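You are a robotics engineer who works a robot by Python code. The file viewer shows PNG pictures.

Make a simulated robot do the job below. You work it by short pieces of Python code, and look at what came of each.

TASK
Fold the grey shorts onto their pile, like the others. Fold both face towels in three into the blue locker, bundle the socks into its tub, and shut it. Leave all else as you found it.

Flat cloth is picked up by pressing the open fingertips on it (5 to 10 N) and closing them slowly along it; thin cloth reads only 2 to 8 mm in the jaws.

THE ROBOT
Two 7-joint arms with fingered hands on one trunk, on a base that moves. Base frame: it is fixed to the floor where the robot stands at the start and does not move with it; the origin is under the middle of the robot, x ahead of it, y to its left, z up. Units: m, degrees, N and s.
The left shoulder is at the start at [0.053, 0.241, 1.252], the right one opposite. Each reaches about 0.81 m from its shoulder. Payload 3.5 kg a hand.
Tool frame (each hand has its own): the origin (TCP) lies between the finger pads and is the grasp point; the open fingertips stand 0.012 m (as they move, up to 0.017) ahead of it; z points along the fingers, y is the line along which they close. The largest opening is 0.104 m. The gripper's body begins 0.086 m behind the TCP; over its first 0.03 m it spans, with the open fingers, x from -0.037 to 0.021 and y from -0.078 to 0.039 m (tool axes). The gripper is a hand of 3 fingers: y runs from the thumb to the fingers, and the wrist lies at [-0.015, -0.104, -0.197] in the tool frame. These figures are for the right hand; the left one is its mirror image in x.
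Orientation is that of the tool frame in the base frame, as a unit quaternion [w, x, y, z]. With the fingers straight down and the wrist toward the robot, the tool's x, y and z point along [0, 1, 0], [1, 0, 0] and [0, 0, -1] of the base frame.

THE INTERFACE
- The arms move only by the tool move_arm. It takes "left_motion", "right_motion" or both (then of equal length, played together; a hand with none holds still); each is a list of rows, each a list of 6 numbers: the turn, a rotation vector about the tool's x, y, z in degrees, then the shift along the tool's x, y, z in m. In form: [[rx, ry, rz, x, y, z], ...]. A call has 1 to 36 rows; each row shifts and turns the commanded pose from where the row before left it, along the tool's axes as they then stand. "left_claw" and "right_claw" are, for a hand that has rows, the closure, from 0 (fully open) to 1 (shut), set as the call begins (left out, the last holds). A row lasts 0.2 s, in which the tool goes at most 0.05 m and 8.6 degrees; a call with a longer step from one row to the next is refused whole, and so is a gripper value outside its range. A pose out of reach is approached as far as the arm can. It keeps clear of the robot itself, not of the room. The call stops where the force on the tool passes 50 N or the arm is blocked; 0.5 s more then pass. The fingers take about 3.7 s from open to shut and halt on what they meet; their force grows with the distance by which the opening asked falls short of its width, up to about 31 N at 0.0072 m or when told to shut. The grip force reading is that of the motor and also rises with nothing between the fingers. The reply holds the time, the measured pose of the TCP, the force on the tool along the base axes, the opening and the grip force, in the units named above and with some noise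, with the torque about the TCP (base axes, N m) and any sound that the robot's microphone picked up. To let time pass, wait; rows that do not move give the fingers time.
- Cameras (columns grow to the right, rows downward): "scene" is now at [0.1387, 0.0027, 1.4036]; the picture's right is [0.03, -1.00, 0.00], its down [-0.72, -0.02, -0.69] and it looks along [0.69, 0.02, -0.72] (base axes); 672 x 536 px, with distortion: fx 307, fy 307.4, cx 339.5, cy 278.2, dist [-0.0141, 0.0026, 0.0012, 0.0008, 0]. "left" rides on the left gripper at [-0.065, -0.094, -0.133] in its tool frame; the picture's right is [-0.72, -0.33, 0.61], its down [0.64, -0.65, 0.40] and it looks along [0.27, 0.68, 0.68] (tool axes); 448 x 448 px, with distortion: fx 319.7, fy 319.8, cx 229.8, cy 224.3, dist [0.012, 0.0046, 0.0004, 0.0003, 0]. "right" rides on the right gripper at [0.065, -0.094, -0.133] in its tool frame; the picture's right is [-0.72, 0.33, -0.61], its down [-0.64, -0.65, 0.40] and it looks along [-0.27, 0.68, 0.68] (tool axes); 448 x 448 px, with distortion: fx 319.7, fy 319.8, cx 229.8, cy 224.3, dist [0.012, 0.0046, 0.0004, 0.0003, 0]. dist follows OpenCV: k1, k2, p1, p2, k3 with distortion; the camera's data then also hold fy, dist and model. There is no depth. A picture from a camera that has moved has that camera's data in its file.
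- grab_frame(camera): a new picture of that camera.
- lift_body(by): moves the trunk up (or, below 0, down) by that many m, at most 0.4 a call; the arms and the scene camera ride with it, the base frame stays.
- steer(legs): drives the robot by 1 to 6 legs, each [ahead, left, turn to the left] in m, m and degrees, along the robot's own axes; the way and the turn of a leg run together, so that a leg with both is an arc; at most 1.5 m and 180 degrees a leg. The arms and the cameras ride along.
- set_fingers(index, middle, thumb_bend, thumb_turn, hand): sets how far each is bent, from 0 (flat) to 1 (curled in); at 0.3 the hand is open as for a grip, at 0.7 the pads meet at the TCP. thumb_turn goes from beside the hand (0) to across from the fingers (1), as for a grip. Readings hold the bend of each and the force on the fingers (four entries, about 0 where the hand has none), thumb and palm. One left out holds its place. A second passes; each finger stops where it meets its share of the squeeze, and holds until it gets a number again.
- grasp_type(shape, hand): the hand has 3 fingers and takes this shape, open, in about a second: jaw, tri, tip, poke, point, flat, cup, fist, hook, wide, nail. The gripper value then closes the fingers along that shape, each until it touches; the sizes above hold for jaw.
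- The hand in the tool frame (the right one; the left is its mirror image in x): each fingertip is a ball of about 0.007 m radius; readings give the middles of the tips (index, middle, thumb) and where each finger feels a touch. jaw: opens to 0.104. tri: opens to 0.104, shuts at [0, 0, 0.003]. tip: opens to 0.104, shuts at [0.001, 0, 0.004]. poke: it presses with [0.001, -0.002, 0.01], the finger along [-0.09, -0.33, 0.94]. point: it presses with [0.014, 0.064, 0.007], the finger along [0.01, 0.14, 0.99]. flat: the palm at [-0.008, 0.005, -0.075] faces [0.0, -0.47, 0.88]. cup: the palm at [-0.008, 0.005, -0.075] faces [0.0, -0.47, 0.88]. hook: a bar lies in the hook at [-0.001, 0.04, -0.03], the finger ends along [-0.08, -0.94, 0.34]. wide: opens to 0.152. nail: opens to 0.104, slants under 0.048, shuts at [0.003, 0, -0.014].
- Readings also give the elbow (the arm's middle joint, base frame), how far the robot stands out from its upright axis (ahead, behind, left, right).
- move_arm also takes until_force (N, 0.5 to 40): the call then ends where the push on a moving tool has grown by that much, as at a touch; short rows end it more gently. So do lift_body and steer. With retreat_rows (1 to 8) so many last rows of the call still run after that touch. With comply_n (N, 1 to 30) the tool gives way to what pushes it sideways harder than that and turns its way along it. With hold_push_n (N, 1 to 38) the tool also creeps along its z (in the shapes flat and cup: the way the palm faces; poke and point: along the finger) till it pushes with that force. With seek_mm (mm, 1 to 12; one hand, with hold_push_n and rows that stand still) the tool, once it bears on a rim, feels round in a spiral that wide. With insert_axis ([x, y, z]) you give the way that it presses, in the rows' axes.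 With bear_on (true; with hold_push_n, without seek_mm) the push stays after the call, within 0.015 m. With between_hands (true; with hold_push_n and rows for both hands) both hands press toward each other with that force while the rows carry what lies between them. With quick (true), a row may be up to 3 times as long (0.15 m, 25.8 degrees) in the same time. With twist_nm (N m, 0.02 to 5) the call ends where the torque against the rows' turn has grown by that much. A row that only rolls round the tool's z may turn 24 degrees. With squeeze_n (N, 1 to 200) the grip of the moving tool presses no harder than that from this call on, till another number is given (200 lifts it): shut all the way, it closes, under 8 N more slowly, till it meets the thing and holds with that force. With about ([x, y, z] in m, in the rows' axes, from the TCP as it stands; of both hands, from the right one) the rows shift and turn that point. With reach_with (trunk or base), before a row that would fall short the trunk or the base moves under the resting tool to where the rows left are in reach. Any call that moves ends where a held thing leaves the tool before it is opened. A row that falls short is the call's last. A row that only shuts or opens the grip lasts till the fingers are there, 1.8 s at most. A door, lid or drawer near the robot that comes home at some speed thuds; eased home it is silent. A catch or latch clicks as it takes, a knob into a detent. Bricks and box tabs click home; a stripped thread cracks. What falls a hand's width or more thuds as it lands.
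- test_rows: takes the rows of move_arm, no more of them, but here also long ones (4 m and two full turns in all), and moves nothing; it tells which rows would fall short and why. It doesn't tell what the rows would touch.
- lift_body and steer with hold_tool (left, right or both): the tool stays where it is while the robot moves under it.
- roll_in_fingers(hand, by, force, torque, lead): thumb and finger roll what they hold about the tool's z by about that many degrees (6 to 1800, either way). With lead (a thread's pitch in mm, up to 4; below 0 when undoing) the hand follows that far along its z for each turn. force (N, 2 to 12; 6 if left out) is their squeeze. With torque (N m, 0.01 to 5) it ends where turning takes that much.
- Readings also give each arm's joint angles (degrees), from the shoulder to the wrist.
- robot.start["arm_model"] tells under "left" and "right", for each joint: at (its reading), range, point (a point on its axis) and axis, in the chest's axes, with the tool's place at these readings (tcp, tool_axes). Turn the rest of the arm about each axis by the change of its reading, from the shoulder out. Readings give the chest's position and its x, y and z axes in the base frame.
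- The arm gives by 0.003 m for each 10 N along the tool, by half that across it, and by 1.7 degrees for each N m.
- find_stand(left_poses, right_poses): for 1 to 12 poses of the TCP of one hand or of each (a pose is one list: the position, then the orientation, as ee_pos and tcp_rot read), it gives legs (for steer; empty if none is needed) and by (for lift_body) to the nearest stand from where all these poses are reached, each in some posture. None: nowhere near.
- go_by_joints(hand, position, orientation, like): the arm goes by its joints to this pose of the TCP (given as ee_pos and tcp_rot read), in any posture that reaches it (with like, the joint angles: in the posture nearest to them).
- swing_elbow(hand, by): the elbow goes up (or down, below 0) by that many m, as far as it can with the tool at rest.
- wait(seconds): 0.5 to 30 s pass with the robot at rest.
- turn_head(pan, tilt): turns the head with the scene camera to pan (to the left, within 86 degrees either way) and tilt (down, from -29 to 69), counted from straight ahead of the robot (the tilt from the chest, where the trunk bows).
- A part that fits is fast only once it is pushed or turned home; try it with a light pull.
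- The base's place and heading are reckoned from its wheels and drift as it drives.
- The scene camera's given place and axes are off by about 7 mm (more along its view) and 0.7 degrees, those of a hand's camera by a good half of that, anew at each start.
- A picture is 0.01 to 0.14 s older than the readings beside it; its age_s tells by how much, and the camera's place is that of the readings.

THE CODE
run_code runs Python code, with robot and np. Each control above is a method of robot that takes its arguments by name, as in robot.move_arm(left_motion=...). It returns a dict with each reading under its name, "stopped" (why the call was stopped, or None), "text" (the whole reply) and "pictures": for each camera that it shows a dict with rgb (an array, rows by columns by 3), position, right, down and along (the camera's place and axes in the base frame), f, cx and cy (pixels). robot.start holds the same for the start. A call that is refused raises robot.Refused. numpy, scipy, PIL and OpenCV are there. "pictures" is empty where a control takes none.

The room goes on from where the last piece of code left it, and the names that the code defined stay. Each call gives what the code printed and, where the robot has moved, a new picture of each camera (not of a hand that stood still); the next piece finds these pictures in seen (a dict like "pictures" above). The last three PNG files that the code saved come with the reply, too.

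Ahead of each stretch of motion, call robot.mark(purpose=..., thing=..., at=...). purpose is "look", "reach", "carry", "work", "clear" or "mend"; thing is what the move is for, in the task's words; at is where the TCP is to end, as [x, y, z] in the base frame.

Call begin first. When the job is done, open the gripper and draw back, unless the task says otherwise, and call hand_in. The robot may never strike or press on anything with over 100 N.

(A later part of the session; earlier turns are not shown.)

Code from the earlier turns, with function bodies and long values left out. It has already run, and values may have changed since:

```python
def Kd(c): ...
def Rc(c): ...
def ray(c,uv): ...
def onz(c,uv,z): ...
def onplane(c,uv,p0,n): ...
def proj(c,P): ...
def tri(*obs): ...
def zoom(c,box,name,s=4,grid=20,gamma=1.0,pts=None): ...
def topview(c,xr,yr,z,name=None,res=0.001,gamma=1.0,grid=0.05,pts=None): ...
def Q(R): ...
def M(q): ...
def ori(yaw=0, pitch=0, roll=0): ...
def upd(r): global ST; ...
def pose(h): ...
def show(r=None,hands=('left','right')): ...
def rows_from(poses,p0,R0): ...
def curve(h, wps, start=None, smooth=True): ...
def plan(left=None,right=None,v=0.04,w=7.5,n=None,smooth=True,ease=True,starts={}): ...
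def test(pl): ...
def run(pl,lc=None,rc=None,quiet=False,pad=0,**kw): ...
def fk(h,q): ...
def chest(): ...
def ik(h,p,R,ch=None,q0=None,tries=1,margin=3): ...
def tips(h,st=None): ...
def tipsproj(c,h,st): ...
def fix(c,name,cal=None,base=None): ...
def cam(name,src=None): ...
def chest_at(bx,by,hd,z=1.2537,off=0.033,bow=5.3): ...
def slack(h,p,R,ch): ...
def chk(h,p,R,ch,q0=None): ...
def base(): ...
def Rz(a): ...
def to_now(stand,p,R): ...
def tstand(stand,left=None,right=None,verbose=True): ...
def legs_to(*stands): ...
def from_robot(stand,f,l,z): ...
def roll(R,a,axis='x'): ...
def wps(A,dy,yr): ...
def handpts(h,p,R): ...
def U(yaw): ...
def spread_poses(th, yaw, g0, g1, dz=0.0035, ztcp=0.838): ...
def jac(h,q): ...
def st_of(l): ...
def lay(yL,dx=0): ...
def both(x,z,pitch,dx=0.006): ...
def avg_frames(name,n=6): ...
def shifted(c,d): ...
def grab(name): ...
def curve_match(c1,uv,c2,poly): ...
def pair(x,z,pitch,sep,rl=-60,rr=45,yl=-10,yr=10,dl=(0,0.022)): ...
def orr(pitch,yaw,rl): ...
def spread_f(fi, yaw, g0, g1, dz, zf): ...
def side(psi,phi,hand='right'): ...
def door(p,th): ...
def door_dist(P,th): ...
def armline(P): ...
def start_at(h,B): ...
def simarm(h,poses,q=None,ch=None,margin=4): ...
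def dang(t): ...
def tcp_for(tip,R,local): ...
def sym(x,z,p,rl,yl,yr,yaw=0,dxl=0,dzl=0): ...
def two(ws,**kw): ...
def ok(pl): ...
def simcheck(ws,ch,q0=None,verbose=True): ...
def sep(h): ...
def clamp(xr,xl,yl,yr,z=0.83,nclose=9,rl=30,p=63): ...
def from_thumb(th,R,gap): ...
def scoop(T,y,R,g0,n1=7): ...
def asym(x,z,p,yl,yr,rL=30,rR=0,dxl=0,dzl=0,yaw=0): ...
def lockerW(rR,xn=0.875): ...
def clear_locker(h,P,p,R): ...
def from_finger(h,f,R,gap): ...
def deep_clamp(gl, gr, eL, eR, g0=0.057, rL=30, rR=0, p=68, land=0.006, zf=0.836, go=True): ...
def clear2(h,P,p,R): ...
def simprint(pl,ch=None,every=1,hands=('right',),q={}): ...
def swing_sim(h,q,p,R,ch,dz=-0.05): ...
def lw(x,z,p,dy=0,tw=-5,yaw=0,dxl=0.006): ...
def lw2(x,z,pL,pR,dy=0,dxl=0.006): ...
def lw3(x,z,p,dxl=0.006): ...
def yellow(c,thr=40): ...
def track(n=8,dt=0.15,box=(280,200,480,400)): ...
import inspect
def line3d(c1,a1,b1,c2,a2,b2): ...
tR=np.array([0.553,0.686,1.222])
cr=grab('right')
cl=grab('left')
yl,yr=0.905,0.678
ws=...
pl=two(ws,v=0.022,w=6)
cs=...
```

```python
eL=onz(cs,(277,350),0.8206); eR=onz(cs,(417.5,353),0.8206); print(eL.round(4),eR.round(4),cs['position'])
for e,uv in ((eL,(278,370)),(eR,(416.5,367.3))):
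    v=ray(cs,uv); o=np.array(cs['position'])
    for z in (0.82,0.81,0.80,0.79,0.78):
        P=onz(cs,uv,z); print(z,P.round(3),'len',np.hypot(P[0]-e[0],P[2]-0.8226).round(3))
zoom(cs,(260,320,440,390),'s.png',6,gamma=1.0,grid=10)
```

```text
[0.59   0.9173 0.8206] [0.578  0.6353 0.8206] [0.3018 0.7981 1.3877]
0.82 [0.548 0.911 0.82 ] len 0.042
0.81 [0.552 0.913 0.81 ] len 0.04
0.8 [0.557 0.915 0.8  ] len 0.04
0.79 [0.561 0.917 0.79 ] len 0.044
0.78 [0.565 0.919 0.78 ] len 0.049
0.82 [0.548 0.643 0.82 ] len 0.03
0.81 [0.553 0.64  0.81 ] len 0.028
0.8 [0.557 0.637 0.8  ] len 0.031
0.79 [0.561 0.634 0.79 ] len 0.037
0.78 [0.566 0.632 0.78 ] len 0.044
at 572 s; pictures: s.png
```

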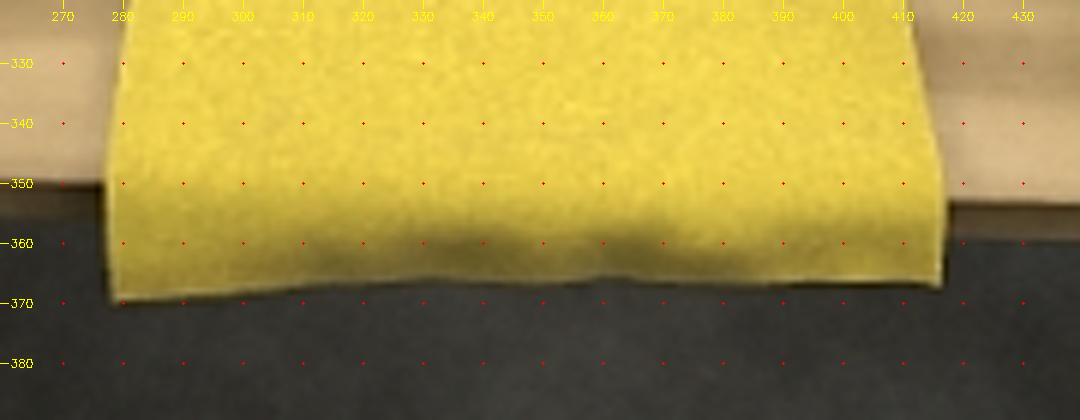

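```python
ws=[sym(0.839,0.961,2,33,yl,yr,dxl=0.024,dzl=0.022),
    sym(0.850,0.925,14,32,yl,yr,dxl=0.008,dzl=0.022),
    sym(0.820,0.895,30,30,yl,yr,dxl=-0.012,dzl=0.012),
    sym(0.748,0.851,43,30,yl,yr,dxl=-0.026,dzl=0.0)]
pl=two(ws,v=0.016,w=5)
if ok(pl):
    robot.mark(purpose='work',thing='yellow face towel',at=ws[-1][1][0].tolist())
    run(pl,pad=2)
    cs=avg_frames('scene',3)
    zoom(cs,(230,200,470,390),'s.png',4,gamma=1.0)
    topview(cs,(0.5,0.95),(0.55,1.0),0.826,'t.png')
    print(sep('left'),sep('right'))
```

```text
16 rows: every row is in reach
t 575.8 stopped: None | base [0.1633, 0.8043, -0.8] chest [0.1928, 0.8025, 1.2497] 
  left [0.722, 0.905, 0.8513] [0.423, 0.703, 0.566, 0.078] F [0.3, 0.7, -1.5] gap 0.0 grip 31.4 ff [0.0, 0.1, 0.0, 0.0, 0.0, 0.0] q [13.2, 17.0, -26.4, 82.6, 3.2, 2.2, 37.3] elb [0.281, 1.118, 0.962]
  right [0.7491, 0.678, 0.8514] [0.083, 0.568, 0.702, 0.423] F [1.3, -0.1, 2.1] gap 0.0 grip 30.6 ff [0.0, 0.1, 0.0, 0.1, 0.0, 0.0] q [20.3, 19.1, -30.8, 75.0, 9.9, 5.4, 35.5] elb [0.307, 0.476, 0.974]
  extra {'left_mean force': [-0.04, 0.81, -1.37], 'right_mean force': [1.04, -0.01, 2.2], "left joints allow a turn about the tool's z of": [290.0, -20.0], "right joints allow a turn about the tool's z of": [30.0, -290.0], 'stops so far': 2}
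[0.0134 0.0113] [0.0107 0.0148]
at 576 s; pictures: scene, right, left, s.png, t.png
```

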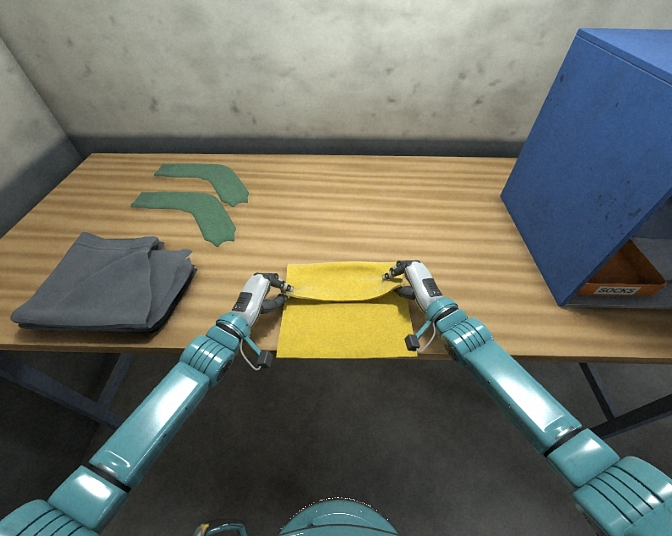

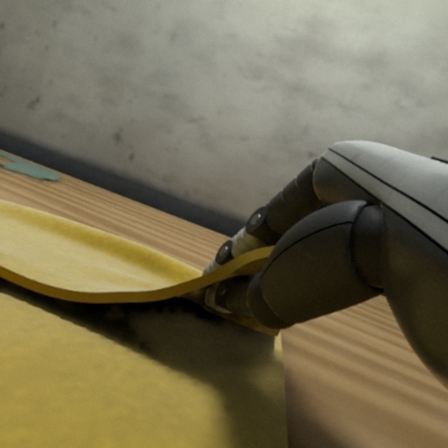

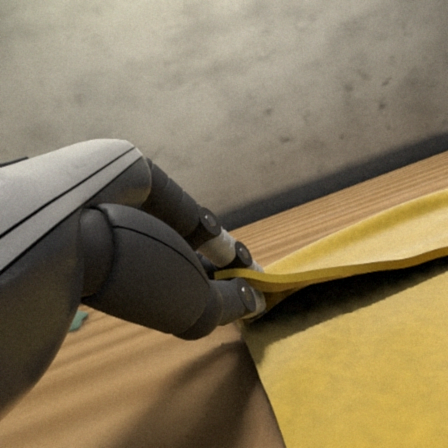

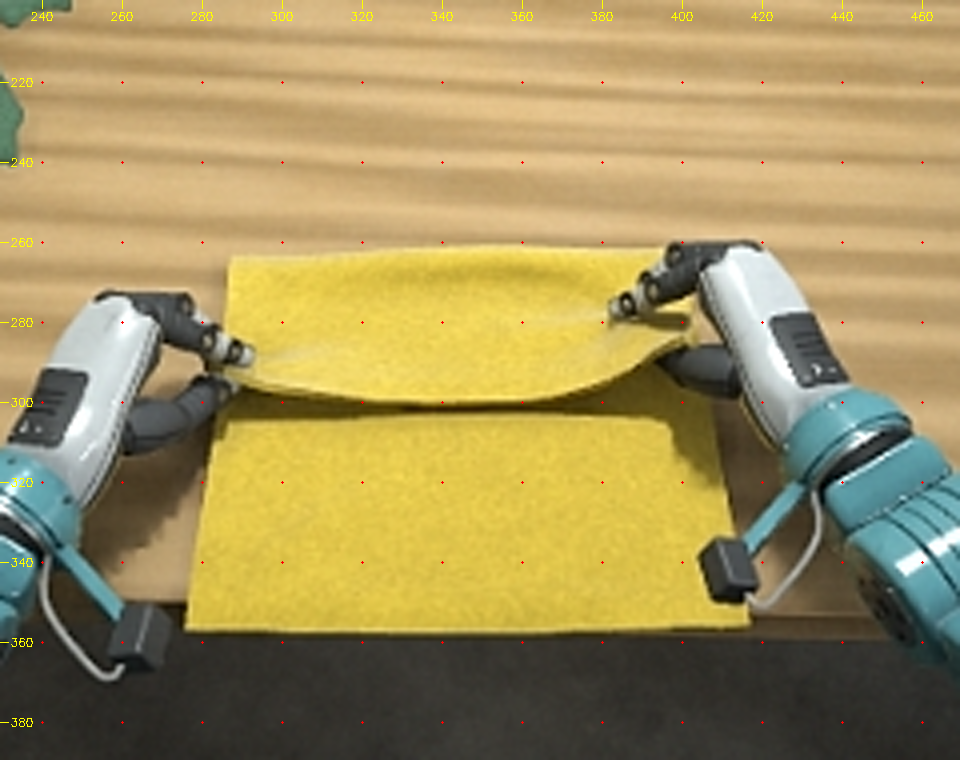

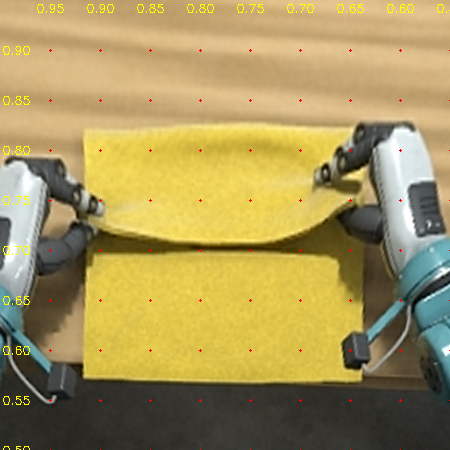

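```python
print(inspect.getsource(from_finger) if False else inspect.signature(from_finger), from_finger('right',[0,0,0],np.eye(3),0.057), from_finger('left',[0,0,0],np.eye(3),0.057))
pl=two([sym(0.747,0.860,43,30,yl,yr,dxl=-0.026)],n=5,ease=False)
robot.mark(purpose='clear',thing='yellow face towel',at=[0.747,yr,0.86])
run(pl,lc=0.45,rc=0.45,quiet=True)
RL_,RR_=orr(68,0,-30),orr(68,0,30)
gl,gr=0.896,0.659; eL_,eR_=0.589,0.579
def pre(h,R,y,e,z,dx=-0.012):
    yy=y+(R@[0.011 if h=='left' else -0.011,0,0.004])[1]
    return (from_finger(h,[e+dx,yy,z],R,0.057),R)
WL=[(np.array([0.700,0.922,0.873]),orr(45,0,-30)),(np.array([0.665,0.930,0.885]),orr(50,0,-30)),(np.array([0.60,0.915,0.888]),orr(60,0,-30)),pre('left',RL_,gl,eL_,0.895)]
WR=[(np.array([0.720,0.655,0.873]),orr(45,0,30)),(np.array([0.680,0.632,0.885]),orr(50,0,30)),(np.array([0.60,0.642,0.888]),orr(60,0,30)),pre('right',RR_,gr,eR_,0.895)]
print(WL[-1][0],WR[-1][0])
pl=plan(left=WL,right=WR,v=0.018,w=5)
if ok(pl):
    robot.mark(purpose='reach',thing='yellow face towel near corners',at=WR[-1][0].tolist())
    run(pl)
    cs=avg_frames('scene',3)
    zoom(cs,(230,200,470,390),'s.png',4,gamma=1.0)
    topview(cs,(0.5,0.95),(0.55,1.0),0.826,'t.png')
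```

```text
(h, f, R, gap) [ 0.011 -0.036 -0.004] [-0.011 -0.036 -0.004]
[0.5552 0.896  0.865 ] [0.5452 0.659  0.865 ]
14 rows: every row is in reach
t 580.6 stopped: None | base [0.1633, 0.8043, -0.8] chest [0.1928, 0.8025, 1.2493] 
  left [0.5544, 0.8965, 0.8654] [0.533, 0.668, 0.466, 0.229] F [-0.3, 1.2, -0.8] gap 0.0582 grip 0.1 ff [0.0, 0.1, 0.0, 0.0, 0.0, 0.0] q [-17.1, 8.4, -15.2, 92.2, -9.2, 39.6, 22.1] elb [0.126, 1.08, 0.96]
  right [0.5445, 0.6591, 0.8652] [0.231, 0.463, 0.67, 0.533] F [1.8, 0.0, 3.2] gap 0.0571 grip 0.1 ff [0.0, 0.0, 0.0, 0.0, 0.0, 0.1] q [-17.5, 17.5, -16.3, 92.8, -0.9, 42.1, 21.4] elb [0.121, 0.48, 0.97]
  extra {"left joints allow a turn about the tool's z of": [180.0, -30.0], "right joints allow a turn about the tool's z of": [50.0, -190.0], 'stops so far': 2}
at 581 s; pictures: scene, right, left, s.png, t.png
```

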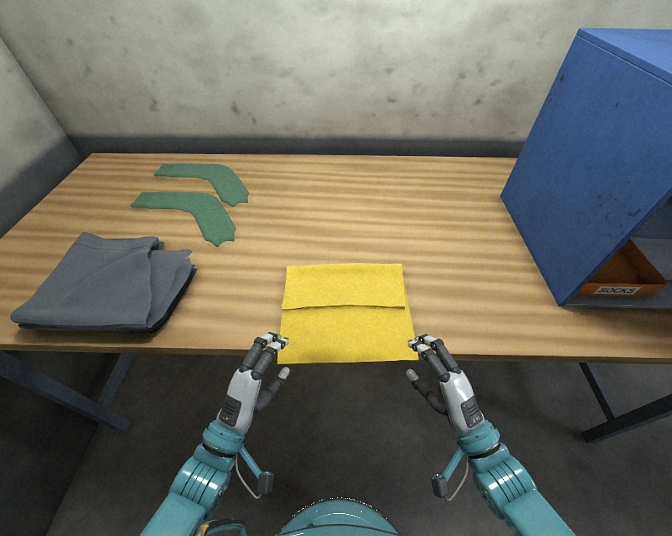

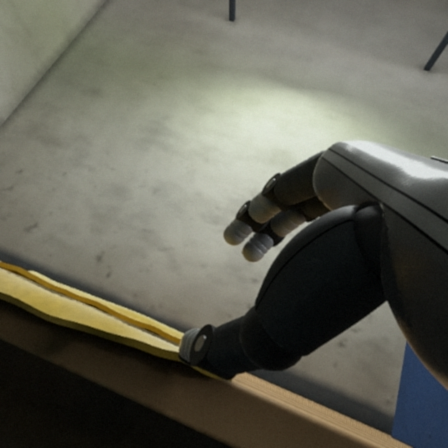

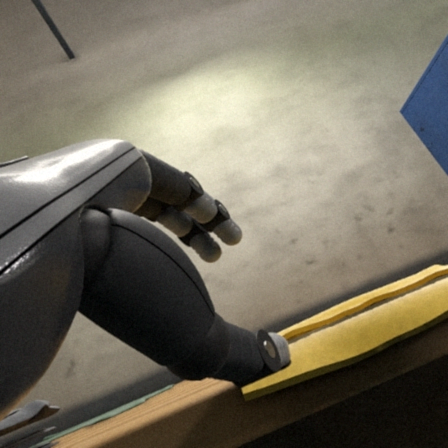

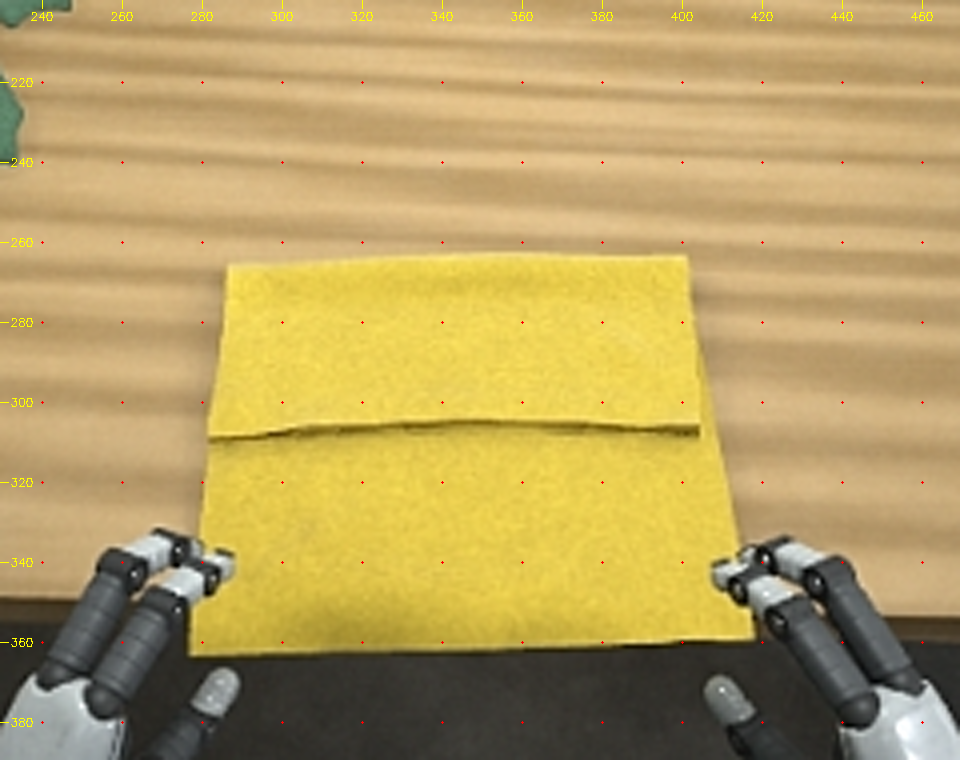

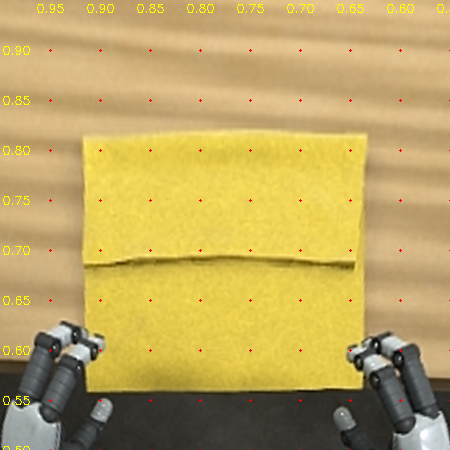

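```python
cl=grab('left'); print(tri((cs,(277,363)),(cl,(243,394))))
robot.mark(purpose='reach',thing='yellow face towel near corners',at=[0.575,gr,0.825])
deep_clamp(gl,gr,0.579,0.579,rL=30,rR=30,land=0.005,zf=0.8315)
cs=avg_frames('scene',3)
zoom(cs,(230,230,470,420),'s.png',4,gamma=1.0)
```

```text
(array([0.5645, 0.9151, 0.8154]), [[0.1, 0.0], [-0.5, 0.1]])
left thumb path [[0.556, 0.895, 0.772], [0.56, 0.895, 0.788], [0.564, 0.895, 0.803], [0.567, 0.895, 0.818]] end [0.567 0.896 0.827]
right thumb path [[0.556, 0.66, 0.772], [0.56, 0.66, 0.788], [0.564, 0.66, 0.803], [0.567, 0.66, 0.818]] end [0.567 0.659 0.827]
5 rows: every row is in reach
t 585.2 stopped: None | base [0.1633, 0.8043, -0.8] chest [0.1926, 0.8027, 1.2494] 
  left [0.5674, 0.8967, 0.8268] [0.534, 0.668, 0.465, 0.23] F [-1.1, 1.2, -1.7] gap 0.0 grip 30.5 ff [0.1, 0.0, 0.0, 0.0, 0.0, 0.1] q [-11.1, 6.8, -15.5, 78.6, -8.6, 47.3, 21.2] elb [0.157, 1.071, 0.952]
  right [0.5672, 0.6592, 0.828] [0.232, 0.464, 0.669, 0.533] F [1.8, 0.2, 6.8] gap 0.0 grip 30.9 ff [0.0, 0.0, 0.0, 0.0, 0.0, 0.0] q [-9.9, 15.1, -17.9, 78.7, -1.2, 48.7, 21.7] elb [0.158, 0.492, 0.957]
  extra {'left_mean force': [-0.7, 0.71, -1.15], 'right_mean force': [1.61, 0.34, 5.4], "left joints allow a turn about the tool's z of": [180.0, -30.0], "right joints allow a turn about the tool's z of": [50.0, -190.0], 'stops so far': 2}
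[0.0108 0.0124] [0.0141 0.0161] [[0.567 0.888 0.828]
 [0.575 0.904 0.824]
 [0.569 0.895 0.819]] [[0.569 0.666 0.833]
 [0.578 0.653 0.829]
 [0.568 0.661 0.82 ]]
at 585 s; pictures: scene, right, left, s.png
```

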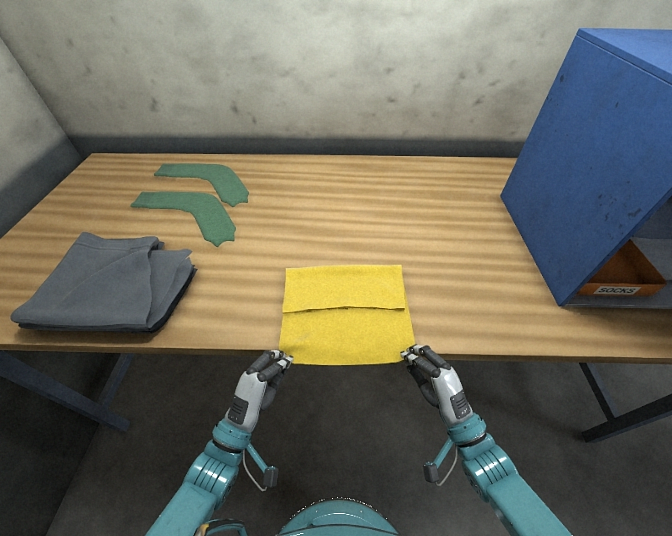

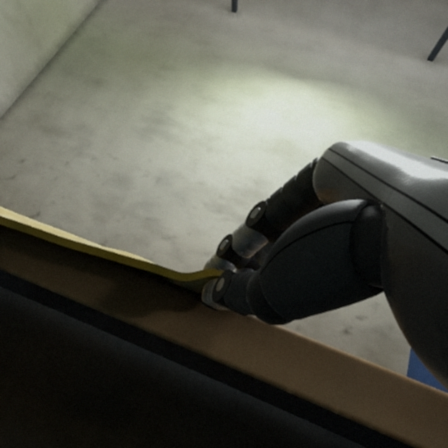

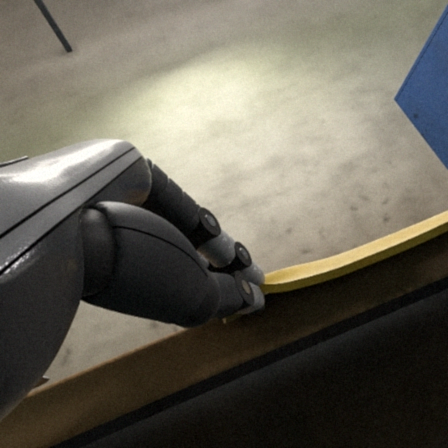

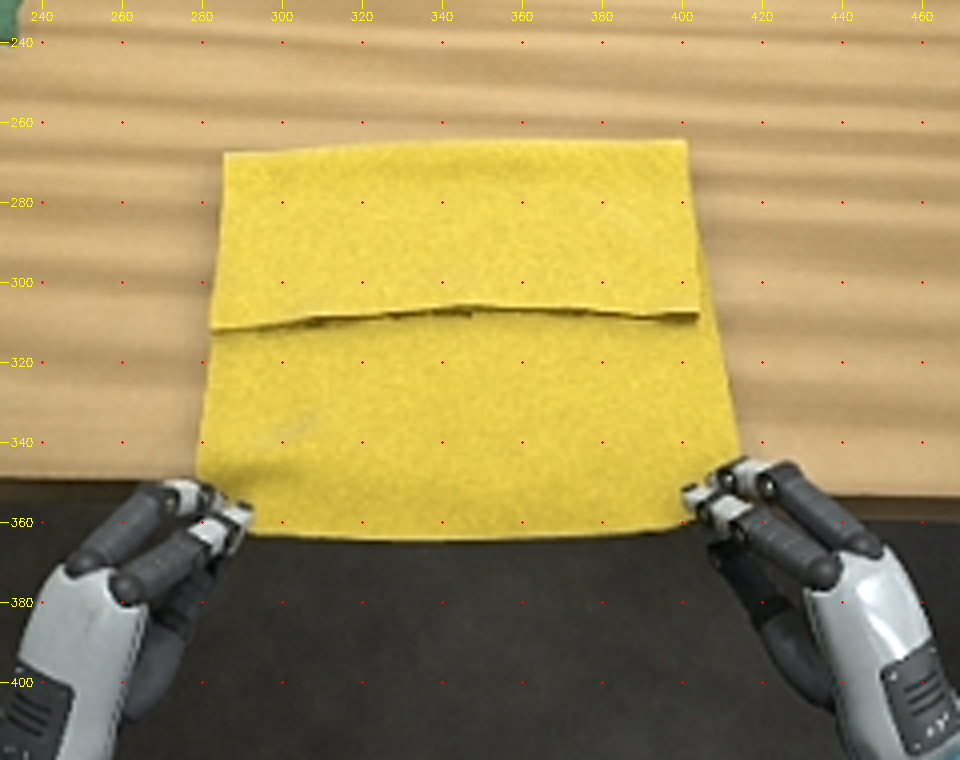

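```python
ws=[sym(0.53,0.838,66,30,0.898,0.658),sym(0.458,0.843,62,30,0.898,0.658,dxl=0.004)]
pl=two(ws,v=0.016,w=5)
if ok(pl):
    robot.mark(purpose='work',thing='yellow face towel',at=ws[-1][1][0].tolist())
    run(pl,pad=1)
    cs=avg_frames('scene',3)
    zoom(cs,(230,260,470,450),'s.png',4,gamma=1.0)
    topview(cs,(0.4,0.85),(0.55,1.0),0.828,'t.png')
    print(sep('left'),sep('right'))
```

```text
8 rows: every row is in reach
t 587.6 stopped: None | base [0.1571, 0.8043, -0.7] chest [0.193, 0.8024, 1.2493] 
  left [0.4619, 0.897, 0.843] [0.509, 0.679, 0.492, 0.195] F [-0.5, -0.8, -1.2] gap 0.0 grip 31.1 ff [0.0, 0.1, 0.2, 0.0, 0.0, 0.0] q [-31.8, 9.5, -15.6, 97.8, -8.3, 42.6, 19.1] elb [0.057, 1.087, 0.993]
  right [0.4579, 0.6578, 0.8416] [0.194, 0.492, 0.679, 0.509] F [1.7, 1.9, 3.6] gap 0.0 grip 30.7 ff [0.0, 0.0, 0.0, 0.0, 0.0, 0.0] q [-31.5, 18.7, -15.6, 97.8, 0.1, 44.7, 19.0] elb [0.058, 0.474, 1.0]
  extra {"left joints allow a turn about the tool's z of": [110.0, -40.0], "right joints allow a turn about the tool's z of": [60.0, -180.0], 'stops so far': 2}
[0.0101 0.0139] [0.0132 0.0139]
at 588 s; pictures: scene, right, left, s.png, t.png
```

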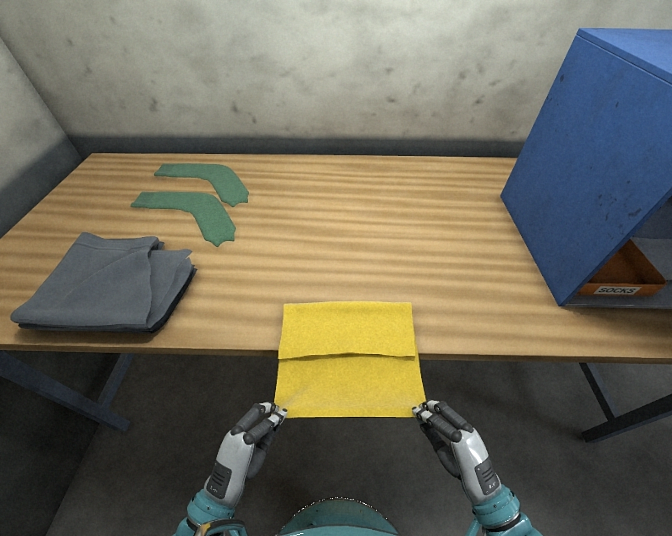

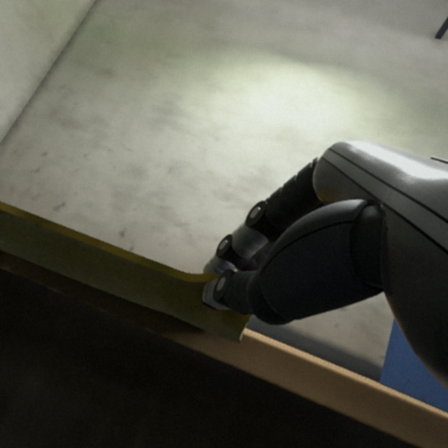

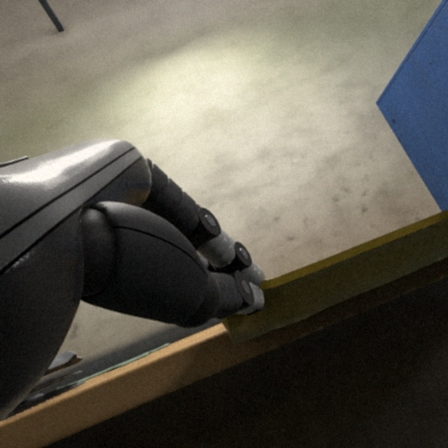

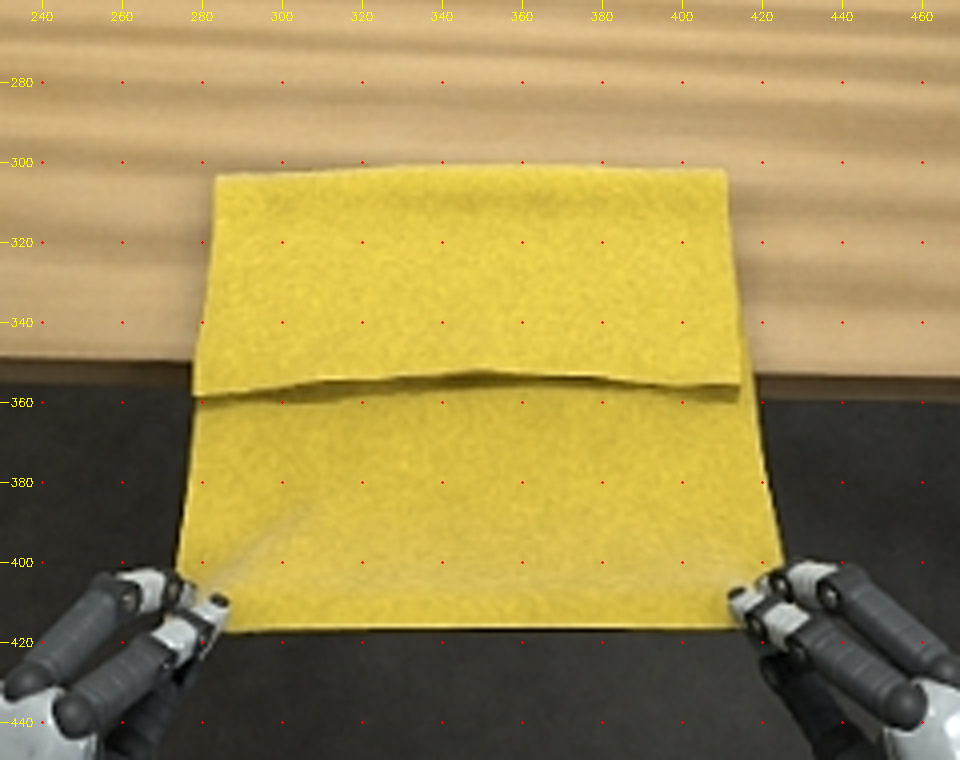

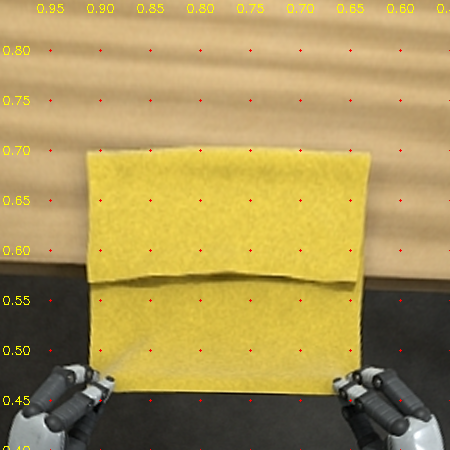

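```python
a,b=0.897,0.657
ws=[sym(0.474,0.873,48,30,a,b,dxl=0.003),sym(0.518,0.914,22,33,a,b,dxl=0.003),sym(0.575,0.924,-3,37,a,b,dxl=0.002),sym(0.624,0.902,-22,42,a,b,dxl=0.001),sym(0.656,0.859,-35,45,a,b,dxl=0.0)]
pl=two(ws,v=0.018,w=6.5)
if ok(pl):
    robot.mark(purpose='work',thing='yellow face towel',at=ws[-1][1][0].tolist())
    run(pl,pad=2)
    cs=avg_frames('scene',3)
    zoom(cs,(230,230,470,420),'s.png',4,gamma=1.0)
    topview(cs,(0.4,0.85),(0.55,1.0),0.832,'t.png')
    print(sep('left'),sep('right'))
```

```text
18 rows: every row is in reach
t 591.9 stopped: None | base [0.1571, 0.8044, -0.7] chest [0.1927, 0.8025, 1.2494] 
  left [0.6558, 0.8968, 0.8594] [0.062, 0.544, 0.704, -0.453] F [0.3, -1.9, -3.2] gap 0.0 grip 30.5 ff [0.0, 0.0, 0.0, 0.1, 0.1, 0.0] q [32.2, 15.0, -18.1, 79.6, 51.8, -81.2, 43.1] elb [0.373, 1.11, 0.997]
  right [0.6554, 0.6579, 0.8588] [-0.454, 0.702, 0.545, 0.06] F [-0.3, 2.8, 2.9] gap 0.0 grip 30.6 ff [0.0, 0.1, 0.0, 0.0, 0.1, 0.1] q [35.2, 23.4, -23.8, 76.2, 62.4, -78.0, 40.1] elb [0.371, 0.451, 1.016]
  extra {'left_mean force': [0.46, -1.64, -3.4], 'right_mean force': [-0.02, 2.64, 2.8], "left joints allow a turn about the tool's z of": [70.0, -80.0], "right joints allow a turn about the tool's z of": [80.0, -70.0], 'stops so far': 2}
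[0.0087 0.0129] [0.0126 0.0133]
at 593 s; pictures: scene, right, left, s.png, t.png
```

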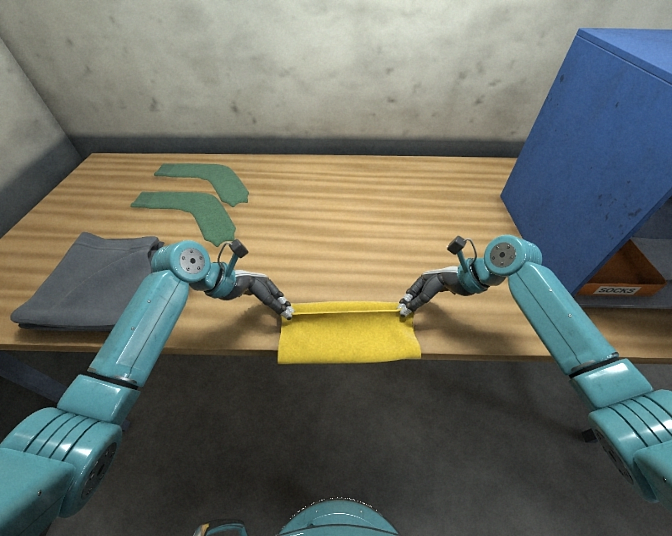

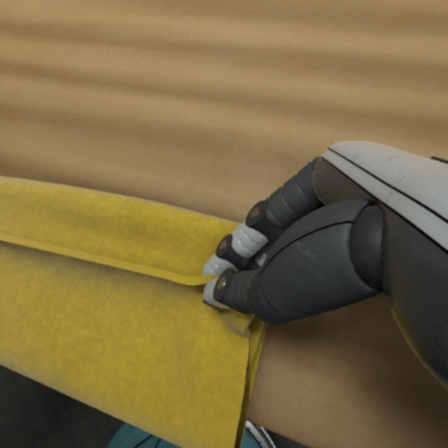

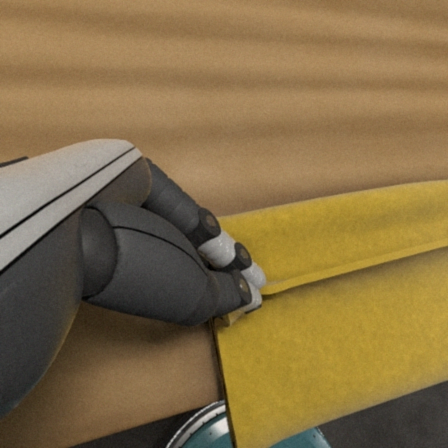

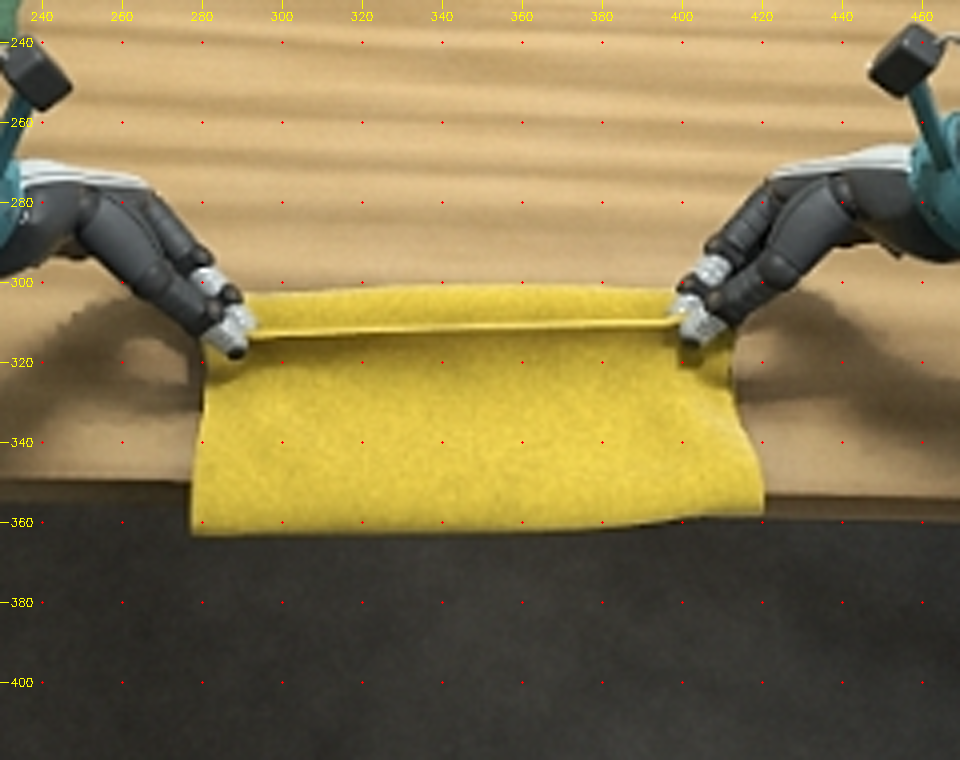

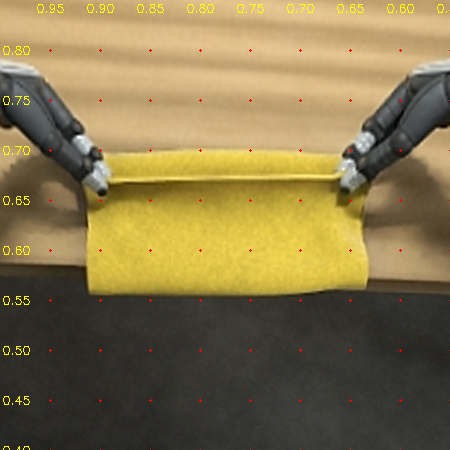

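```python
robot.mark(purpose='clear',thing='yellow face towel',at=[0.69,0.635,0.895])
pl=two([sym(0.661,0.865,-35,45,a,b,dxl=0.003)],n=5,ease=False)
run(pl,lc=0.45,rc=0.45,quiet=True)
cy=0.773; gl,gr=cy+0.0855,cy-0.07
RL_,RR_=orr(68,0,-30),orr(68,0,0)
pL_=pre('left',RL_,gl,0.586,0.905); pR_=pre('right',RR_,gr,0.580,0.905)
WL=[sym(0.680,0.885,-30,45,0.918,0.636)[0],sym(0.672,0.925,0,38,0.925,0.63)[0],(np.array([0.61,0.89,0.915]),orr(40,0,-32)),pL_]
WR=[sym(0.680,0.885,-30,45,0.918,0.636)[1],sym(0.672,0.925,0,32,0.925,0.635)[1],(np.array([0.61,0.67,0.915]),orr(40,0,14)),pR_]
pl=plan(left=WL,right=WR,v=0.025,w=7.5)
if ok(pl):
    robot.mark(purpose='reach',thing='yellow face towel',at=WR[-1][0].tolist())
    run(pl)
    cs=avg_frames('scene',3)
    zoom(cs,(230,230,470,420),'s.png',4,gamma=1.0)
    topview(cs,(0.4,0.85),(0.55,1.0),0.832,'t.png')
```

```text
17 rows: every row is in reach
t 598.5 stopped: None | base [0.1571, 0.8044, -0.7] chest [0.1928, 0.8025, 1.2492] 
  left [0.5531, 0.8577, 0.8751] [0.533, 0.666, 0.468, 0.231] F [-0.7, 0.8, -0.7] gap 0.0563 grip 0.0 ff [0.0, 0.0, 0.0, 0.0, 0.1, 0.0] q [-15.5, 8.7, -23.4, 93.5, 1.8, 36.5, 9.0] elb [0.133, 1.078, 0.958]
  right [0.5516, 0.7033, 0.8728] [0.395, 0.589, 0.584, 0.395] F [2.1, -0.5, 2.7] gap 0.0574 grip 0.0 ff [0.0, 0.0, 0.0, 0.0, 0.1, 0.0] q [-9.8, 15.3, -44.9, 95.2, -122.0, -55.7, 122.5] elb [0.151, 0.502, 0.956]
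  extra {"left joints allow a turn about the tool's z of": [110.0, -20.0], "right joints allow a turn about the tool's z of": [50.0, -120.0], 'stops so far': 2}
at 599 s; pictures: scene, right, left, s.png, t.png
```

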